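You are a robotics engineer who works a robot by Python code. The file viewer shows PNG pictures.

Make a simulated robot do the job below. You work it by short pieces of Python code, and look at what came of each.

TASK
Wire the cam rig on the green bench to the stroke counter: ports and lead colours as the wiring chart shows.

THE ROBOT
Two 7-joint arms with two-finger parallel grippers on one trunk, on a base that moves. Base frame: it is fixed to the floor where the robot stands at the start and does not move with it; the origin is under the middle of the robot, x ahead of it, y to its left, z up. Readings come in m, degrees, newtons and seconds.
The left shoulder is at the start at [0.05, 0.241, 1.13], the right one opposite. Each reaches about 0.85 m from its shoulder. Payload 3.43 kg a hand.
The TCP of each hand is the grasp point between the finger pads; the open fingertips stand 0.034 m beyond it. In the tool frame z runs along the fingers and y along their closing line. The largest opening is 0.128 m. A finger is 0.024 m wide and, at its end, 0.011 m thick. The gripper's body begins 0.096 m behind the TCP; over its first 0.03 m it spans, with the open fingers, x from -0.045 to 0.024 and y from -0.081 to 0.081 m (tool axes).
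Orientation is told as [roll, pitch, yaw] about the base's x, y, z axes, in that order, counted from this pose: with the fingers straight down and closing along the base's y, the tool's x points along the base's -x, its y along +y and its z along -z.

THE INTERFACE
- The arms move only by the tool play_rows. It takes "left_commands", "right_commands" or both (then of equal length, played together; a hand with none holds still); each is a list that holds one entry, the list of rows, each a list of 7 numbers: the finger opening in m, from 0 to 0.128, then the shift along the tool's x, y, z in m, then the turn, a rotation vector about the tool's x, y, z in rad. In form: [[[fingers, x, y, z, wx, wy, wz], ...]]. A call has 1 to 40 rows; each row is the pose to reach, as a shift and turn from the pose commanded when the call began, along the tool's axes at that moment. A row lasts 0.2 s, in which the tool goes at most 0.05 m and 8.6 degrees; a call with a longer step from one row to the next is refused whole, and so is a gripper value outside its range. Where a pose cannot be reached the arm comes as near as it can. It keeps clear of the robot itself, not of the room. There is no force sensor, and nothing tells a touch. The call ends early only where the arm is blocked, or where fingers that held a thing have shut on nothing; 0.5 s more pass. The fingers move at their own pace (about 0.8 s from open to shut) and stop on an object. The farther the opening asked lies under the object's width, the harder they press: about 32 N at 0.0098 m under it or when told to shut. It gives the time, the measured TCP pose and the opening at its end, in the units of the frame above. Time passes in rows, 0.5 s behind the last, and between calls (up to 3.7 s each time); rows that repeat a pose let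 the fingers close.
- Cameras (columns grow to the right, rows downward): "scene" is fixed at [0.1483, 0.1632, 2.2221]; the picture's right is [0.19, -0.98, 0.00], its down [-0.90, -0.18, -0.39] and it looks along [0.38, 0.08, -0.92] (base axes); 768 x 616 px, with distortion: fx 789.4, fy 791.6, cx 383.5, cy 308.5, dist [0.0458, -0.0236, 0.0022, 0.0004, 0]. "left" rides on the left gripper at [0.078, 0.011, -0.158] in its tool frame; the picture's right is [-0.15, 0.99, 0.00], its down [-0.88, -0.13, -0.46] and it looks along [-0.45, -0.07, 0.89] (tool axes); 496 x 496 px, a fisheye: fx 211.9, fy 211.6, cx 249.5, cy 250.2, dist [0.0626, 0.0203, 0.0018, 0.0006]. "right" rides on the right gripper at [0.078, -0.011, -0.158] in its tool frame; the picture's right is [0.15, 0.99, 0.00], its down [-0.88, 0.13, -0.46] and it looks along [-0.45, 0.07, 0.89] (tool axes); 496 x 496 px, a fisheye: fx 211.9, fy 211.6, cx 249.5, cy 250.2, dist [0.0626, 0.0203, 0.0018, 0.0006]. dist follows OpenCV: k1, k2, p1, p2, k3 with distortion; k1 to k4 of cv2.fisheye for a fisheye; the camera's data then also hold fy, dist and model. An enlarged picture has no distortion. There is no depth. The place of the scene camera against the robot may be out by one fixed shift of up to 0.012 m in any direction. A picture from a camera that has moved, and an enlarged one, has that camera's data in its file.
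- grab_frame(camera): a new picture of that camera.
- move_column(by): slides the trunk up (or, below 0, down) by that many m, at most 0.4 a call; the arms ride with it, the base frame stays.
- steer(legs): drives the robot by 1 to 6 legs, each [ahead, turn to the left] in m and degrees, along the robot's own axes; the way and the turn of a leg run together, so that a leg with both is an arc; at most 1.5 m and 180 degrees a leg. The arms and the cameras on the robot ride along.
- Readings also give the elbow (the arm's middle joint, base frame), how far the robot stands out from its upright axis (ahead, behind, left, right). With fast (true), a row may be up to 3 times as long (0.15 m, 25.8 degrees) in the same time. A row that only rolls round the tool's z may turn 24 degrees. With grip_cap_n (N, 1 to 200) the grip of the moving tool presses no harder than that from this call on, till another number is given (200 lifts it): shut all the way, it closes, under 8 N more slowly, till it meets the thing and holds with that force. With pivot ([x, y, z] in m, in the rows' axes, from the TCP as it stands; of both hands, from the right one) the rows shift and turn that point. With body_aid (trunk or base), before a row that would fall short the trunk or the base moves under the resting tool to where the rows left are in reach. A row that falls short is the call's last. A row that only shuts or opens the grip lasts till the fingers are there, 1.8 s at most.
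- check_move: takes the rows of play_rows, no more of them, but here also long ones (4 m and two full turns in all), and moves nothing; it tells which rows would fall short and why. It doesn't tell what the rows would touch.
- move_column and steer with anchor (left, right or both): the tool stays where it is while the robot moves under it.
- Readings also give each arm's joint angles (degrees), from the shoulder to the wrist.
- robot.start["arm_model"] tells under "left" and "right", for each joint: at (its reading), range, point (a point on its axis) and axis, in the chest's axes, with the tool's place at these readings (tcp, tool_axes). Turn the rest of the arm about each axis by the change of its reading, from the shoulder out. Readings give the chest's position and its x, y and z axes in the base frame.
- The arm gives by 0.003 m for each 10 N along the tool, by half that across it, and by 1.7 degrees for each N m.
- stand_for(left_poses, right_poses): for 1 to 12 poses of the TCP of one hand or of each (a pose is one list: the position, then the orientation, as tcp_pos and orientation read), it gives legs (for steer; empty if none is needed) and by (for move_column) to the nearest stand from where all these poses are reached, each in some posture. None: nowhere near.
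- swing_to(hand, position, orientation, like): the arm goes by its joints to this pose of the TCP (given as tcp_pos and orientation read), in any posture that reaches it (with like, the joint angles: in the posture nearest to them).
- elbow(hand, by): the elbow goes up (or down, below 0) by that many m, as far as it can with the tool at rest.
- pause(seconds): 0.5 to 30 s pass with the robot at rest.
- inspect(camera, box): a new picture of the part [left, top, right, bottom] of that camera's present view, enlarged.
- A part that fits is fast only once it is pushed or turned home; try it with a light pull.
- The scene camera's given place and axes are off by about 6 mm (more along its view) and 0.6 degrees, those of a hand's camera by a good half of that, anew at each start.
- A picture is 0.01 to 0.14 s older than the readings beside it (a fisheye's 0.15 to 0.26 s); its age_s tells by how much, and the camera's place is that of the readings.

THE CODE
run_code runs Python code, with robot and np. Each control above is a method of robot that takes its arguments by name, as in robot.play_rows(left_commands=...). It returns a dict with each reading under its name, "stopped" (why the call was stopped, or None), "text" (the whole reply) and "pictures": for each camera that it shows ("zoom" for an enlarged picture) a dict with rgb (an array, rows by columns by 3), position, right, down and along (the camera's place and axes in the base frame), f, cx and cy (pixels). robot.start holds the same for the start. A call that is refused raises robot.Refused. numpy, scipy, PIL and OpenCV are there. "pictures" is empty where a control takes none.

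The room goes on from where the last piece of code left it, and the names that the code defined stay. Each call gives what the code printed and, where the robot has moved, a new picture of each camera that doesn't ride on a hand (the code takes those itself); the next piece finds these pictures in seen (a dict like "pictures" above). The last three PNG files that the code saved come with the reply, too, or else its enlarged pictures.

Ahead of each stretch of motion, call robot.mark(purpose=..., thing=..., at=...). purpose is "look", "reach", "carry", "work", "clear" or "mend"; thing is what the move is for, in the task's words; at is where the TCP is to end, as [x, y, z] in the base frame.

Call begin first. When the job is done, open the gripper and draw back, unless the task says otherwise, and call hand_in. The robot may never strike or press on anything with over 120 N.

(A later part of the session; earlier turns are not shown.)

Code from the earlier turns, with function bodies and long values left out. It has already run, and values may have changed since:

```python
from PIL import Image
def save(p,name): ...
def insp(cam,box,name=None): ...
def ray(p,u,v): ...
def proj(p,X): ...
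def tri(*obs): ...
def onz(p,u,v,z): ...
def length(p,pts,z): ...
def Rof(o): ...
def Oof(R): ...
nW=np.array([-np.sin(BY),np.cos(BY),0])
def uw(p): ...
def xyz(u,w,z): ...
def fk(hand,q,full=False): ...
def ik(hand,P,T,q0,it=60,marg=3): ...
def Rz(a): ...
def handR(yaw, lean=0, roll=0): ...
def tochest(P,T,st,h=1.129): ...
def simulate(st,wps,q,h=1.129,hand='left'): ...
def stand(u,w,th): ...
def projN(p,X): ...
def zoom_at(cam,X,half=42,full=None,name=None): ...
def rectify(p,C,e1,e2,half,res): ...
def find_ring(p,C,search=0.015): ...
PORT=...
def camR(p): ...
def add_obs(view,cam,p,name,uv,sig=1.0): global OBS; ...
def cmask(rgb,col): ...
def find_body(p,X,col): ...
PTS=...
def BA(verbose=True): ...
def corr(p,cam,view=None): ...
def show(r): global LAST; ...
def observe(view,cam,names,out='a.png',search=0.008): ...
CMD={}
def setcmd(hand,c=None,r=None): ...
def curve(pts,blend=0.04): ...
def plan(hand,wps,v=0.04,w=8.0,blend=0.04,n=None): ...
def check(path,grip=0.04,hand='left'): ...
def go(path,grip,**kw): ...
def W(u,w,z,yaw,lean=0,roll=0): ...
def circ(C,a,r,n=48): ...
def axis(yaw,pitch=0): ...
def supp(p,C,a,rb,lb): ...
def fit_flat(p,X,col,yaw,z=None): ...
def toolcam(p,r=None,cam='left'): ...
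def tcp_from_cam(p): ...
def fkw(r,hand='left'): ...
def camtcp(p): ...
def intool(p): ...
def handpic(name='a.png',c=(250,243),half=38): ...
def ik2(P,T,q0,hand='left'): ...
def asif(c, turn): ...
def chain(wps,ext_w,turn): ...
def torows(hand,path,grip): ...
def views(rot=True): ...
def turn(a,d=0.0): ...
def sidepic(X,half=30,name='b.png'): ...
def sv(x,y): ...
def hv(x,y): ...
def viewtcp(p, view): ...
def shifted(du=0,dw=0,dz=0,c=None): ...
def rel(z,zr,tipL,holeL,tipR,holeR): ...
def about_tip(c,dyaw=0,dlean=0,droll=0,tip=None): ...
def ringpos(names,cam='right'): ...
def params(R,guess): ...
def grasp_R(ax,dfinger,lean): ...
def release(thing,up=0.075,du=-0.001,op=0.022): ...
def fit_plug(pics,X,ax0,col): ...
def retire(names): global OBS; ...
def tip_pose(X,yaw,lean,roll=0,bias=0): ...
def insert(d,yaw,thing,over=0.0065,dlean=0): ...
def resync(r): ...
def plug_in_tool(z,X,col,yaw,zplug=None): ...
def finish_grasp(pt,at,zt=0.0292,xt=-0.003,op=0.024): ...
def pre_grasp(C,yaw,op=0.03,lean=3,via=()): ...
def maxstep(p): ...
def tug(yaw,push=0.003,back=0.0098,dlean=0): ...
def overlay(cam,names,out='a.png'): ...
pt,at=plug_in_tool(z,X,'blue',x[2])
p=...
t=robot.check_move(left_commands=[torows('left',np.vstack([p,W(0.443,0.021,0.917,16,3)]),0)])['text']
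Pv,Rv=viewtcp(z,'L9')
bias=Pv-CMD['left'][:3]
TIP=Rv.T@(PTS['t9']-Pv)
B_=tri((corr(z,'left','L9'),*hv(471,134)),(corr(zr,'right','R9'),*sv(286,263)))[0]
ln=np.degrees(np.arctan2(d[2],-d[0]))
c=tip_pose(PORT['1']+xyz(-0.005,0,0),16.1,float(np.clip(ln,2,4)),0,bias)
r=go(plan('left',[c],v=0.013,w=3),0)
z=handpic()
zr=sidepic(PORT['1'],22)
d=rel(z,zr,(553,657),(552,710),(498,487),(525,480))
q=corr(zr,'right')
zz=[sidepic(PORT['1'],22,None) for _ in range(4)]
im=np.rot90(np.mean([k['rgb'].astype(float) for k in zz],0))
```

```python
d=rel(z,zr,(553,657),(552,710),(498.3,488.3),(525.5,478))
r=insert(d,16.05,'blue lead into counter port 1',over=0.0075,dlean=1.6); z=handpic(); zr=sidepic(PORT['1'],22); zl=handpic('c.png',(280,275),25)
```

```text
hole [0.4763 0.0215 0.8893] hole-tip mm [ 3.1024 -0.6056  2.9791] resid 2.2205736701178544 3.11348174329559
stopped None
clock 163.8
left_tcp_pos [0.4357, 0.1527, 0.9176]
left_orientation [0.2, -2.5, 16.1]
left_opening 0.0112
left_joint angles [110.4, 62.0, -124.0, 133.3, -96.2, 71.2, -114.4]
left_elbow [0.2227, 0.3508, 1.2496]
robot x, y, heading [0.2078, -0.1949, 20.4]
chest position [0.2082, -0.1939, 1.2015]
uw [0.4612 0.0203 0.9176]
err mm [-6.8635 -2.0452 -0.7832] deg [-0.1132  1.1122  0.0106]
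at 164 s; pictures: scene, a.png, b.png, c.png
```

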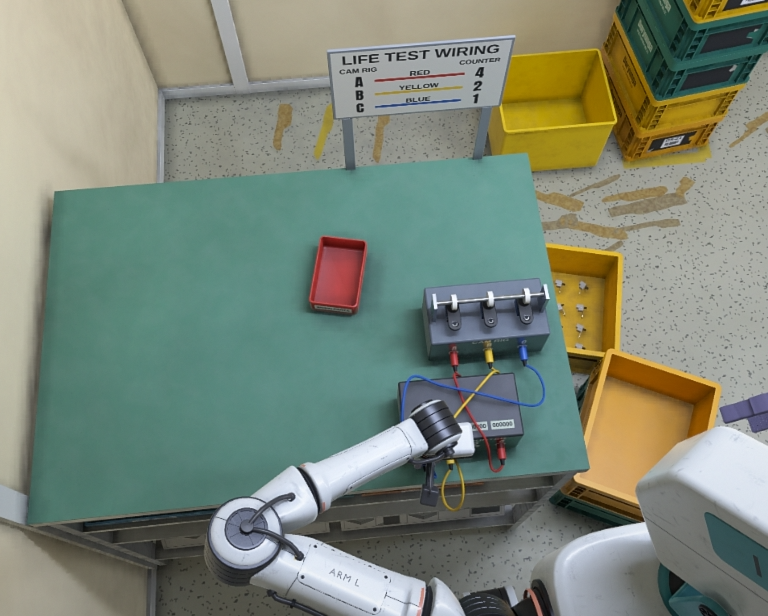

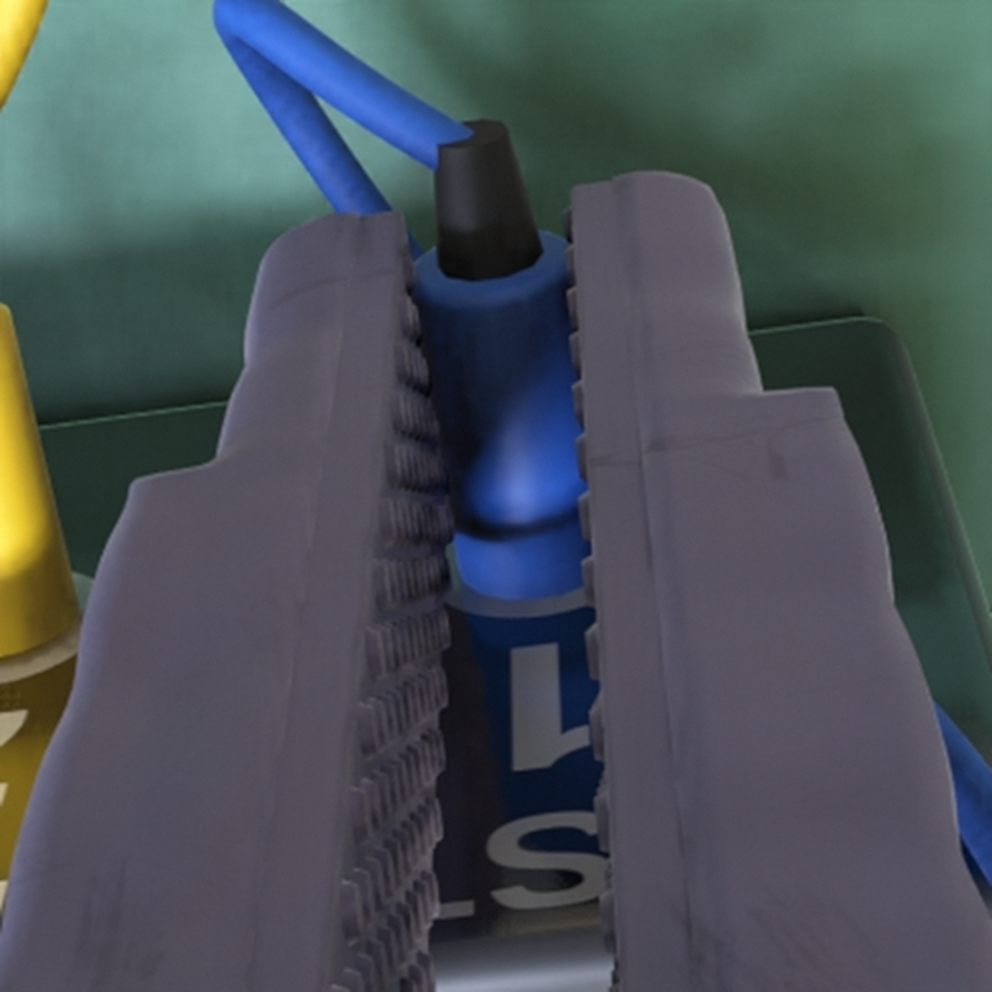

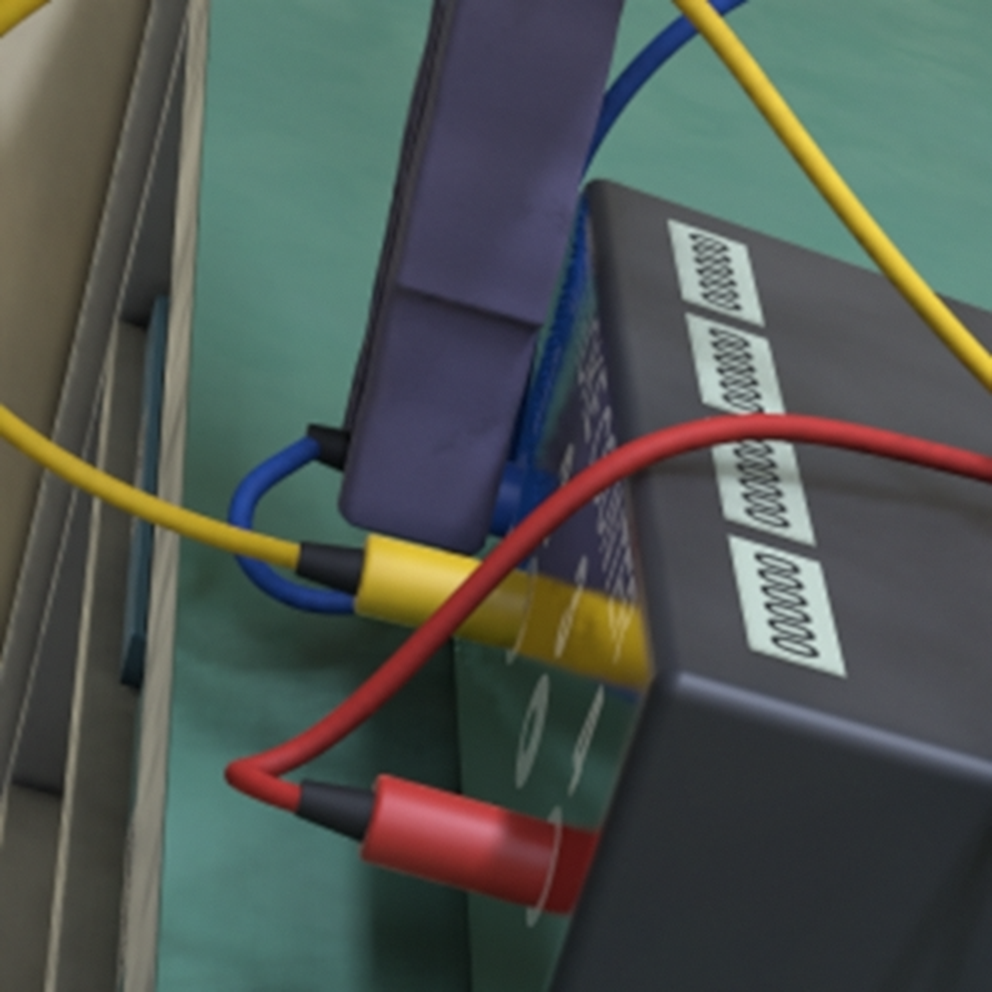

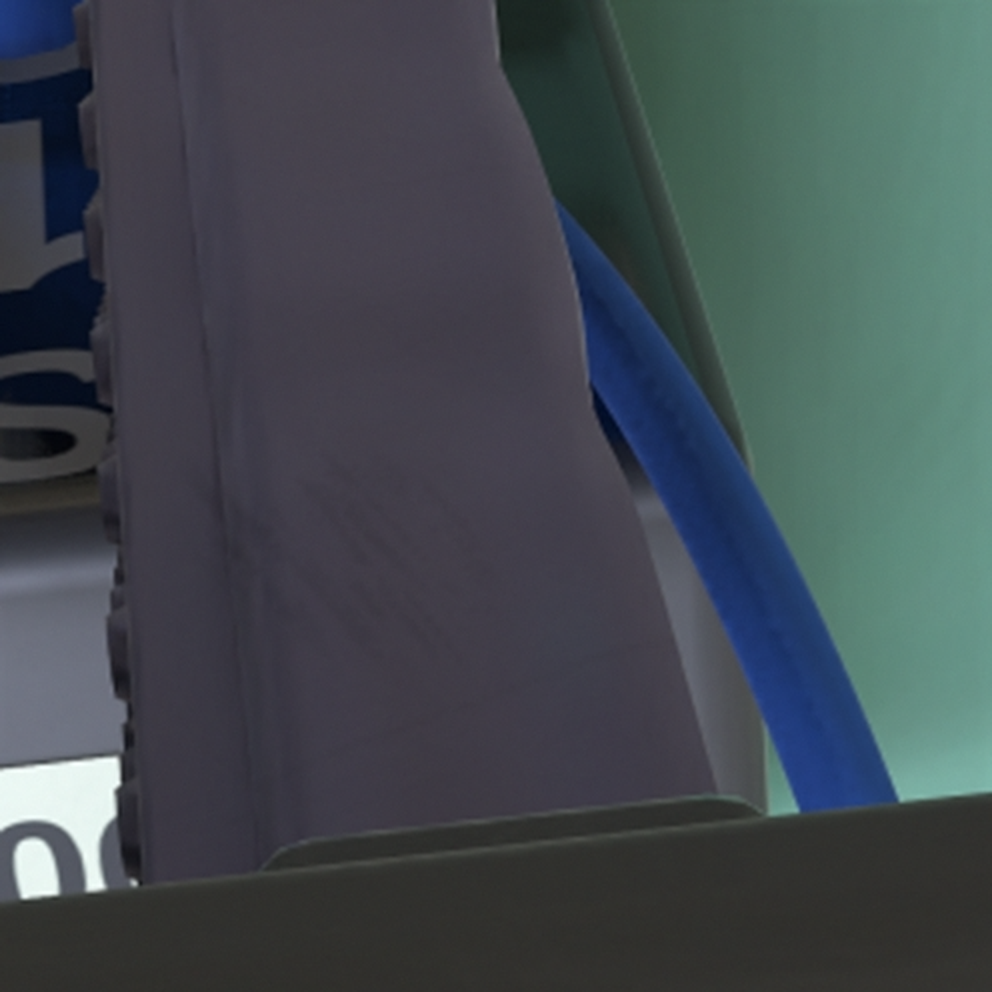

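```python
r=tug(16.05,0.0015,0.0103); z=handpic(); zr=sidepic(PORT['1'],22)
```

```text
stopped None
clock 165.1
left_tcp_pos [0.4352, 0.1536, 0.918]
left_orientation [0.0, -3.8, 16.2]
left_opening 0.0112
left_joint angles [110.4, 63.1, -124.0, 135.0, -98.3, 71.1, -113.3]
left_elbow [0.2193, 0.3482, 1.2448]
robot x, y, heading [0.2081, -0.1948, 20.3]
chest position [0.2108, -0.1945, 1.2014]
uw [0.461  0.0213 0.918 ]
err mm [ 2.535   1.7025 -0.3832] deg [ 0.0556 -0.1921  0.1   ]
at 165 s; pictures: scene, a.png, b.png
```

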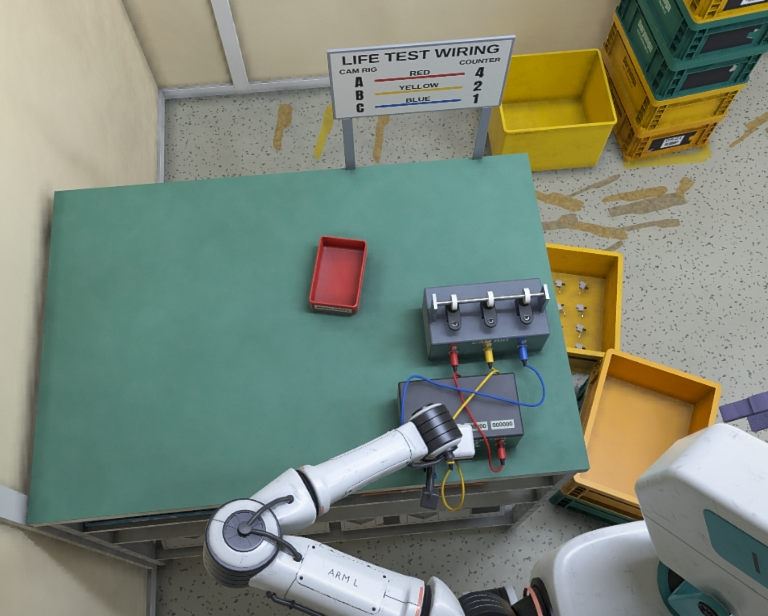

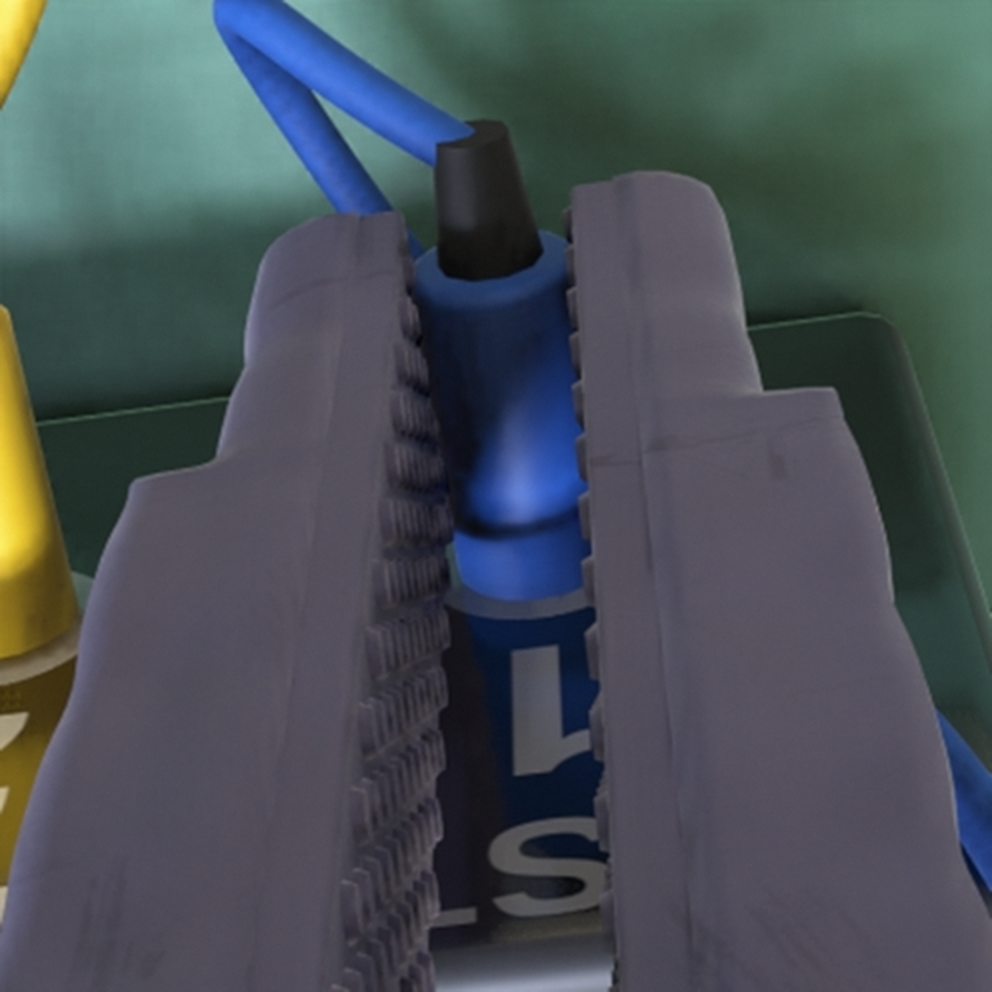

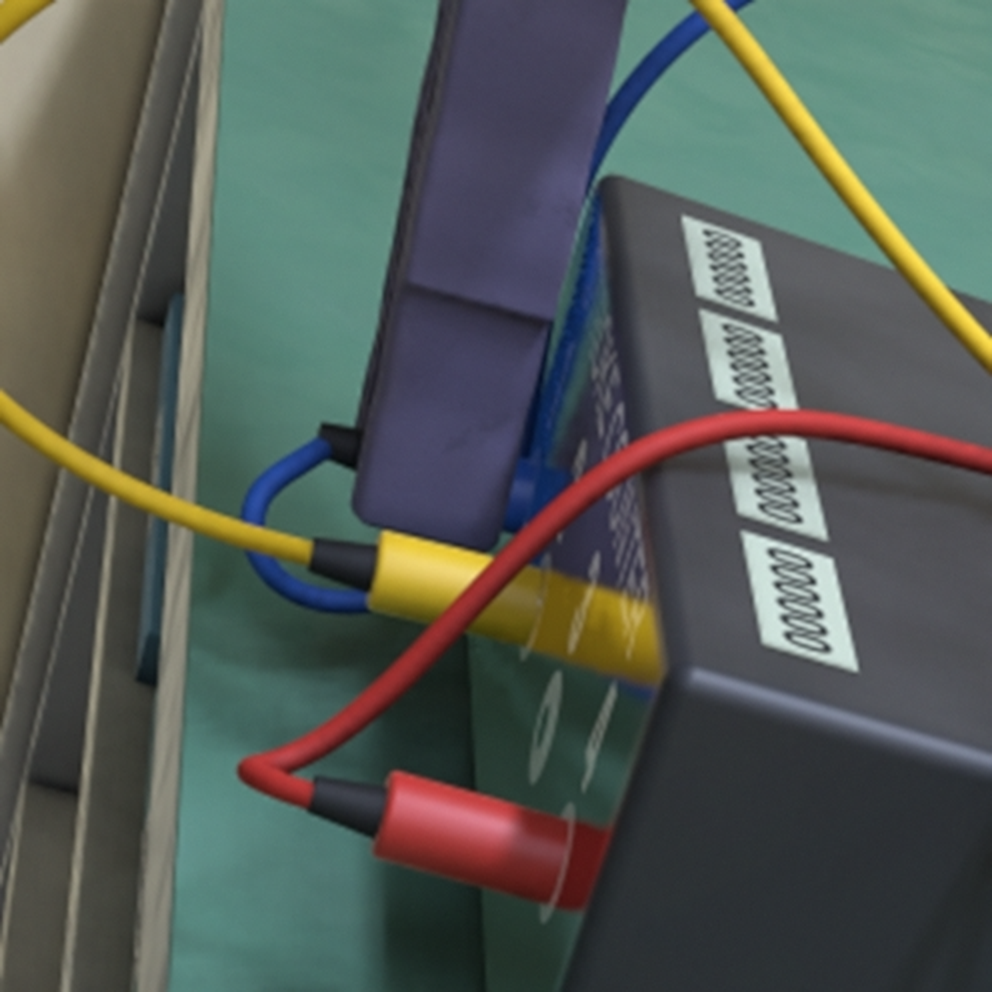

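```python
print(CMD['left'])
try:
    views()
except Exception as e:
    print(e)
```

```text
[ 0.4327  0.1519  0.9184 16.1     3.6     0.    ]
at 165 s; pictures: c.png
```

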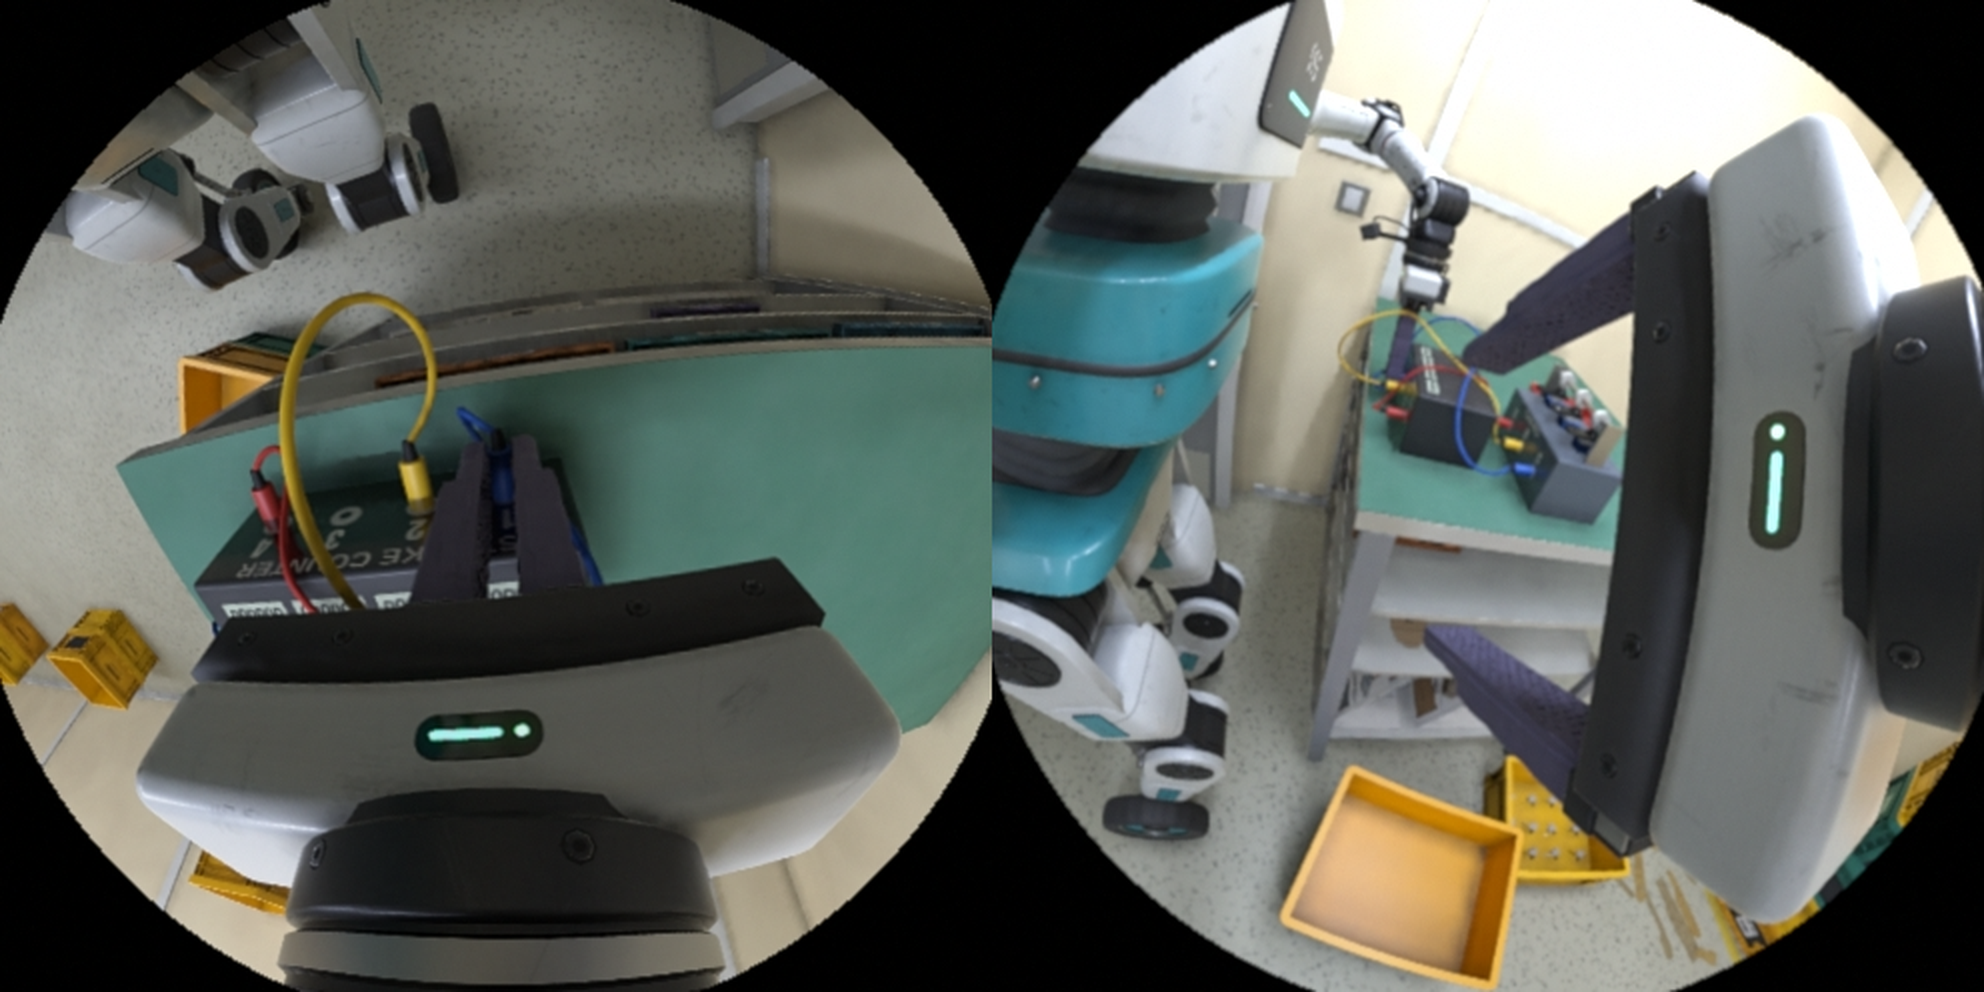

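```python
r=release('blue lead',up=0.085,du=-0.002,op=0.019)
views()
```

```text
stopped None
clock 167.3
left_tcp_pos [0.4299, 0.1517, 1.0029]
left_orientation [0.0, -3.9, 16.2]
left_opening 0.0184
left_joint angles [120.4, 66.0, -114.6, 136.2, -82.6, 82.2, -116.8]
left_elbow [0.1961, 0.3522, 1.2675]
robot x, y, heading [0.2079, -0.1949, 20.4]
chest position [0.2102, -0.1965, 1.2009]
uw [0.4554 0.021  1.0029]
err mm [-0.8503  0.3806 -0.4832] deg [ 0.0834 -0.2882  0.1   ]
at 167 s; pictures: scene, c.png
```

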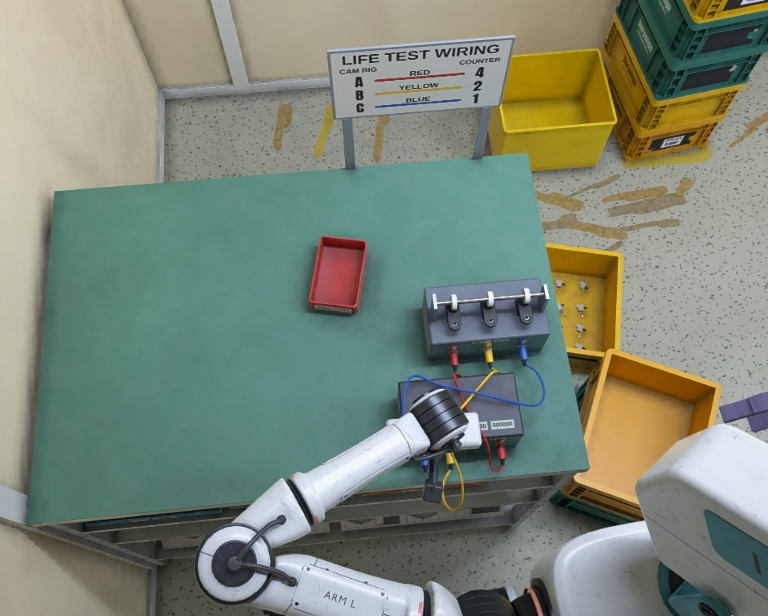

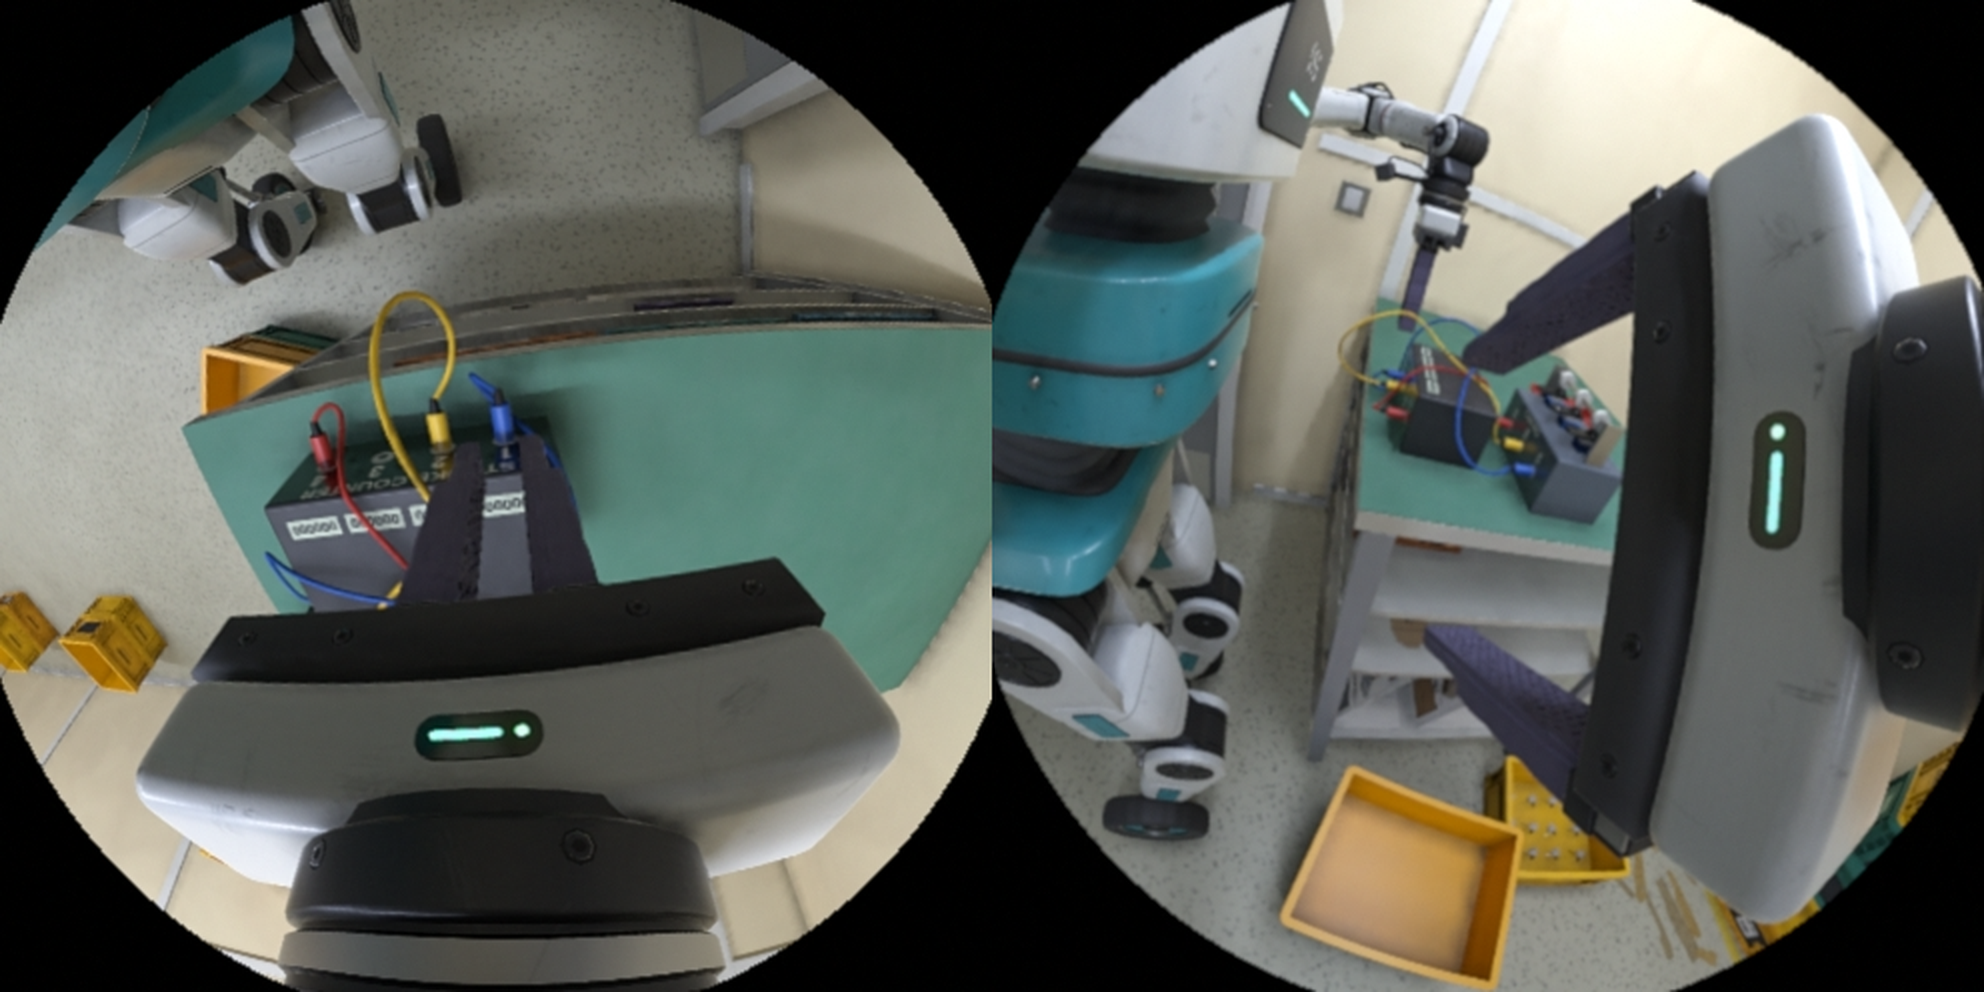

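```python
insp('left',[140,165,290,285],'a.png')
insp('right',[165,140,295,250],'b.png')
p=plan('left',[W(0.458,0.025,1.11,16,3),W(0.48,0.25,1.15,30,0)])
check(p)
for q in p: print(np.round(uw(q[:3]),3), np.round(q[3:],1))
```

```text
10 every row is in reach
[0.456 0.021 1.021] [16.1  3.5  0. ]
[0.457 0.023 1.057] [16.   3.3  0. ]
[0.458 0.029 1.093] [16.3  3.   0. ]
[0.461 0.056 1.115] [17.9  2.6  0. ]
[0.464 0.091 1.122] [20.1  2.1  0. ]
[0.468 0.126 1.128] [22.3  1.7  0. ]
[0.471 0.162 1.134] [24.5  1.2  0. ]
[0.475 0.197 1.141] [26.7  0.7  0. ]
[0.478 0.232 1.147] [28.9  0.2  0. ]
[0.48 0.25 1.15] [30.  0.  0.]
at 167 s; pictures: scene, a.png, b.png
```

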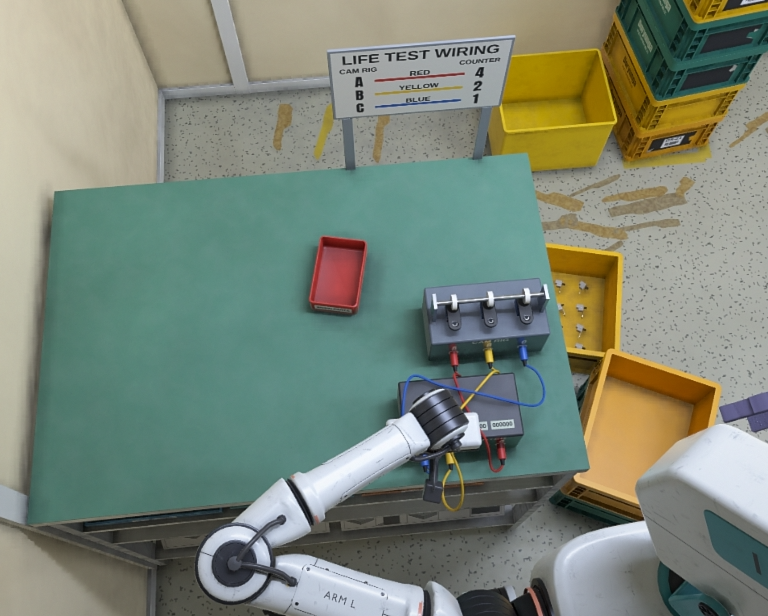

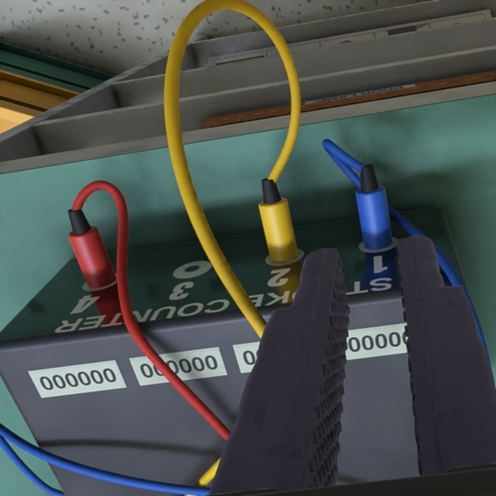

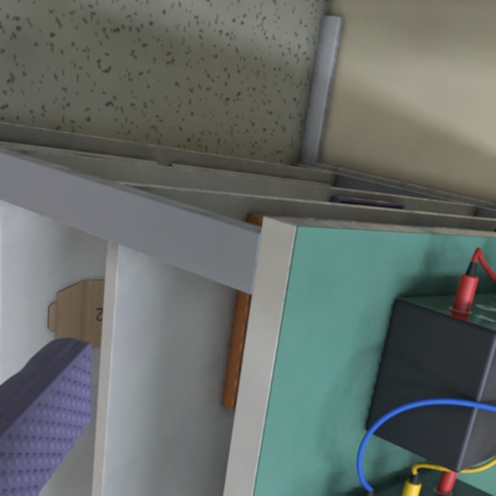

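```python
robot.mark(purpose='clear',thing='blue lead',at=[float(x) for x in p[-1][:3]])
g=[0.019,0.019,0.019,0.019,0.05,0.08,0.11,0.128,0.128,0.128]
r=go(p,g)
insp('scene',[385,325,575,520],'a.png')
insp('scene',[425,305,555,400],'b.png')
views()
```

```text
stopped None
clock 169.7
left_tcp_pos [0.3873, 0.3776, 1.1503]
left_orientation [0.0, 0.1, 30.2]
left_opening 0.1277
left_joint angles [140.6, 79.1, -113.4, 96.5, -77.4, 115.3, -152.0]
left_elbow [0.1171, 0.3487, 1.2525]
robot x, y, heading [0.2079, -0.1949, 20.4]
chest position [0.2093, -0.195, 1.1998]
uw [0.4799 0.2495 1.1503]
err mm [ 0.0446 -0.4651  0.3   ] deg [-0.0502  0.0865  0.2   ]
at 170 s; pictures: scene, a.png, b.png, c.png
```

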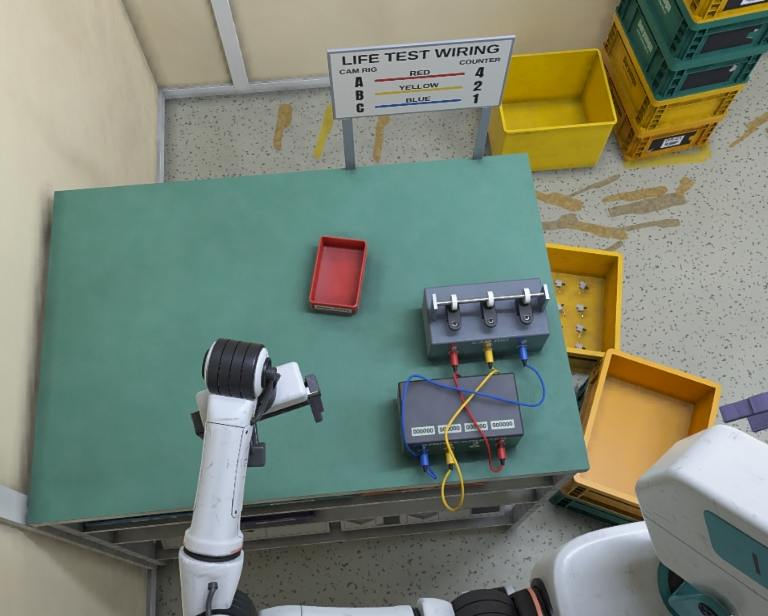

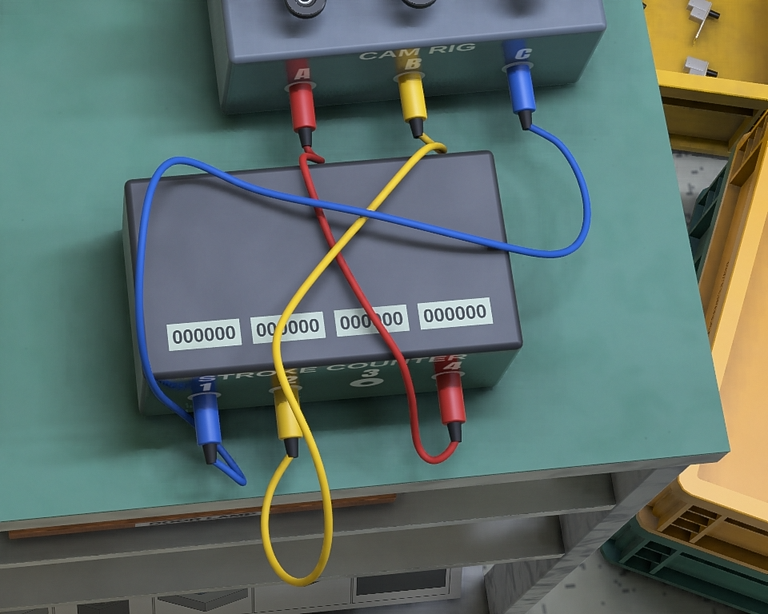

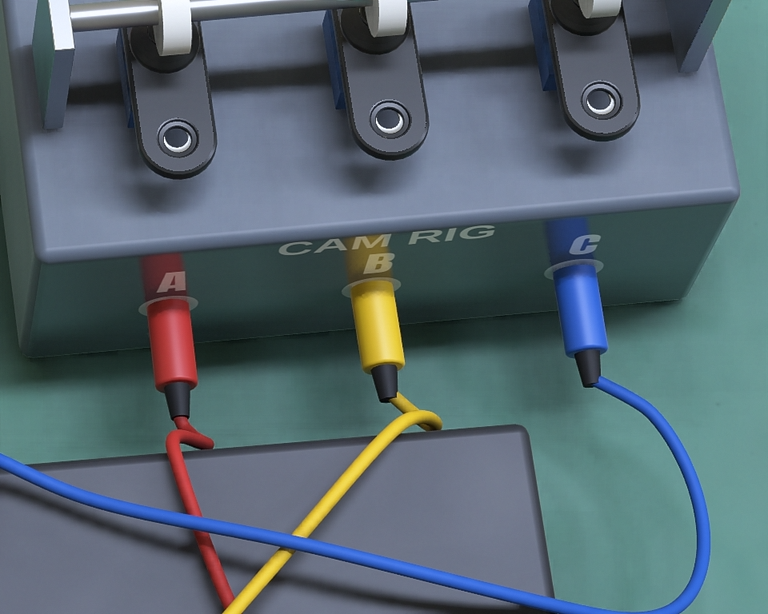

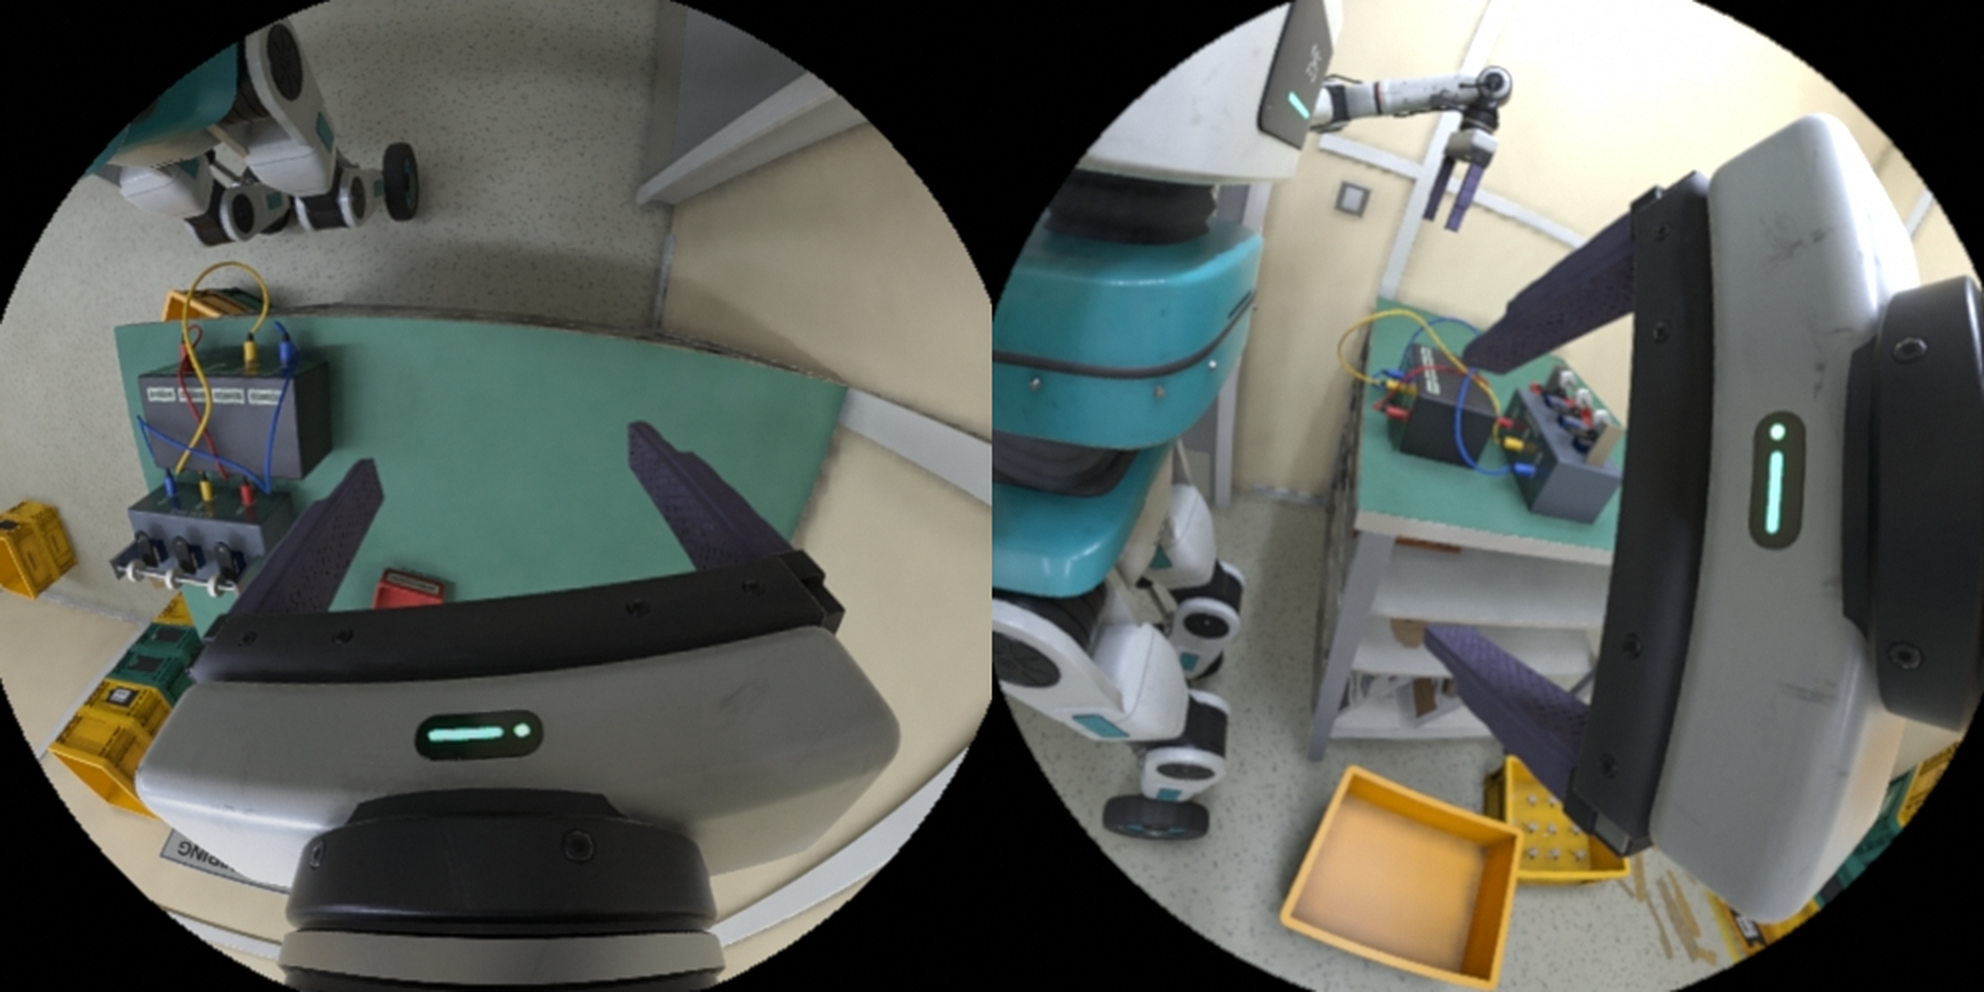

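```python
insp('scene',[400,400,530,500],'a.png')
insp('scene',[315,20,530,135],'b.png')
insp('left',[50,140,190,290],'c.png')
```

```text
at 170 s; pictures: a.png, b.png, c.png
```

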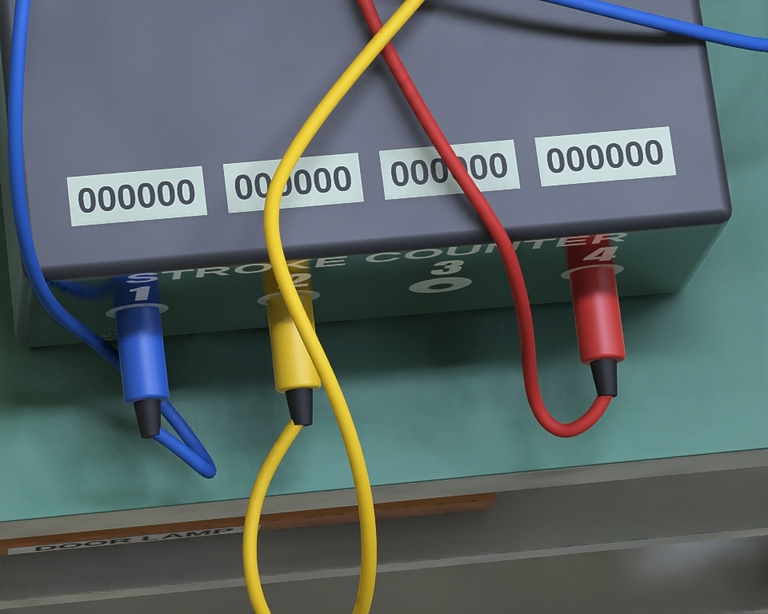

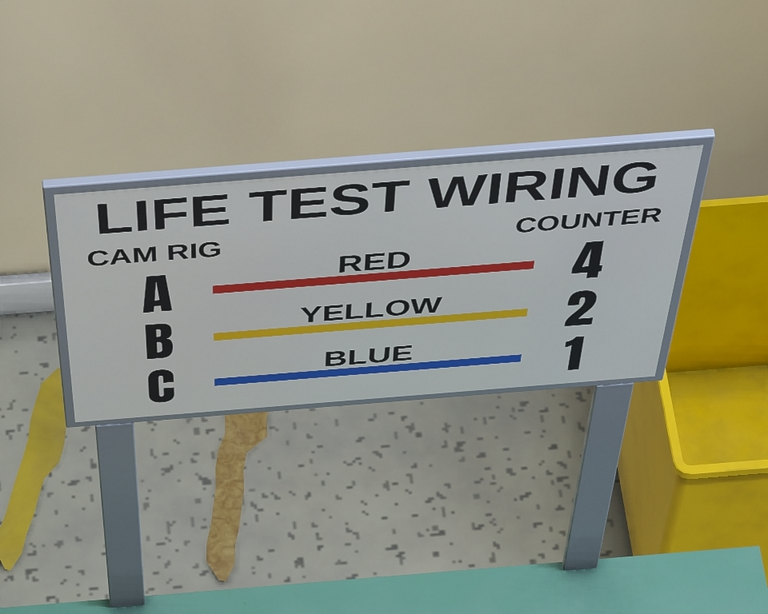

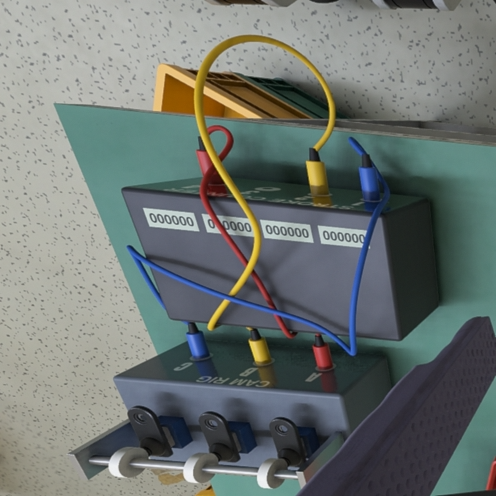

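Request:
hand_in()

```text
Handed in.
```

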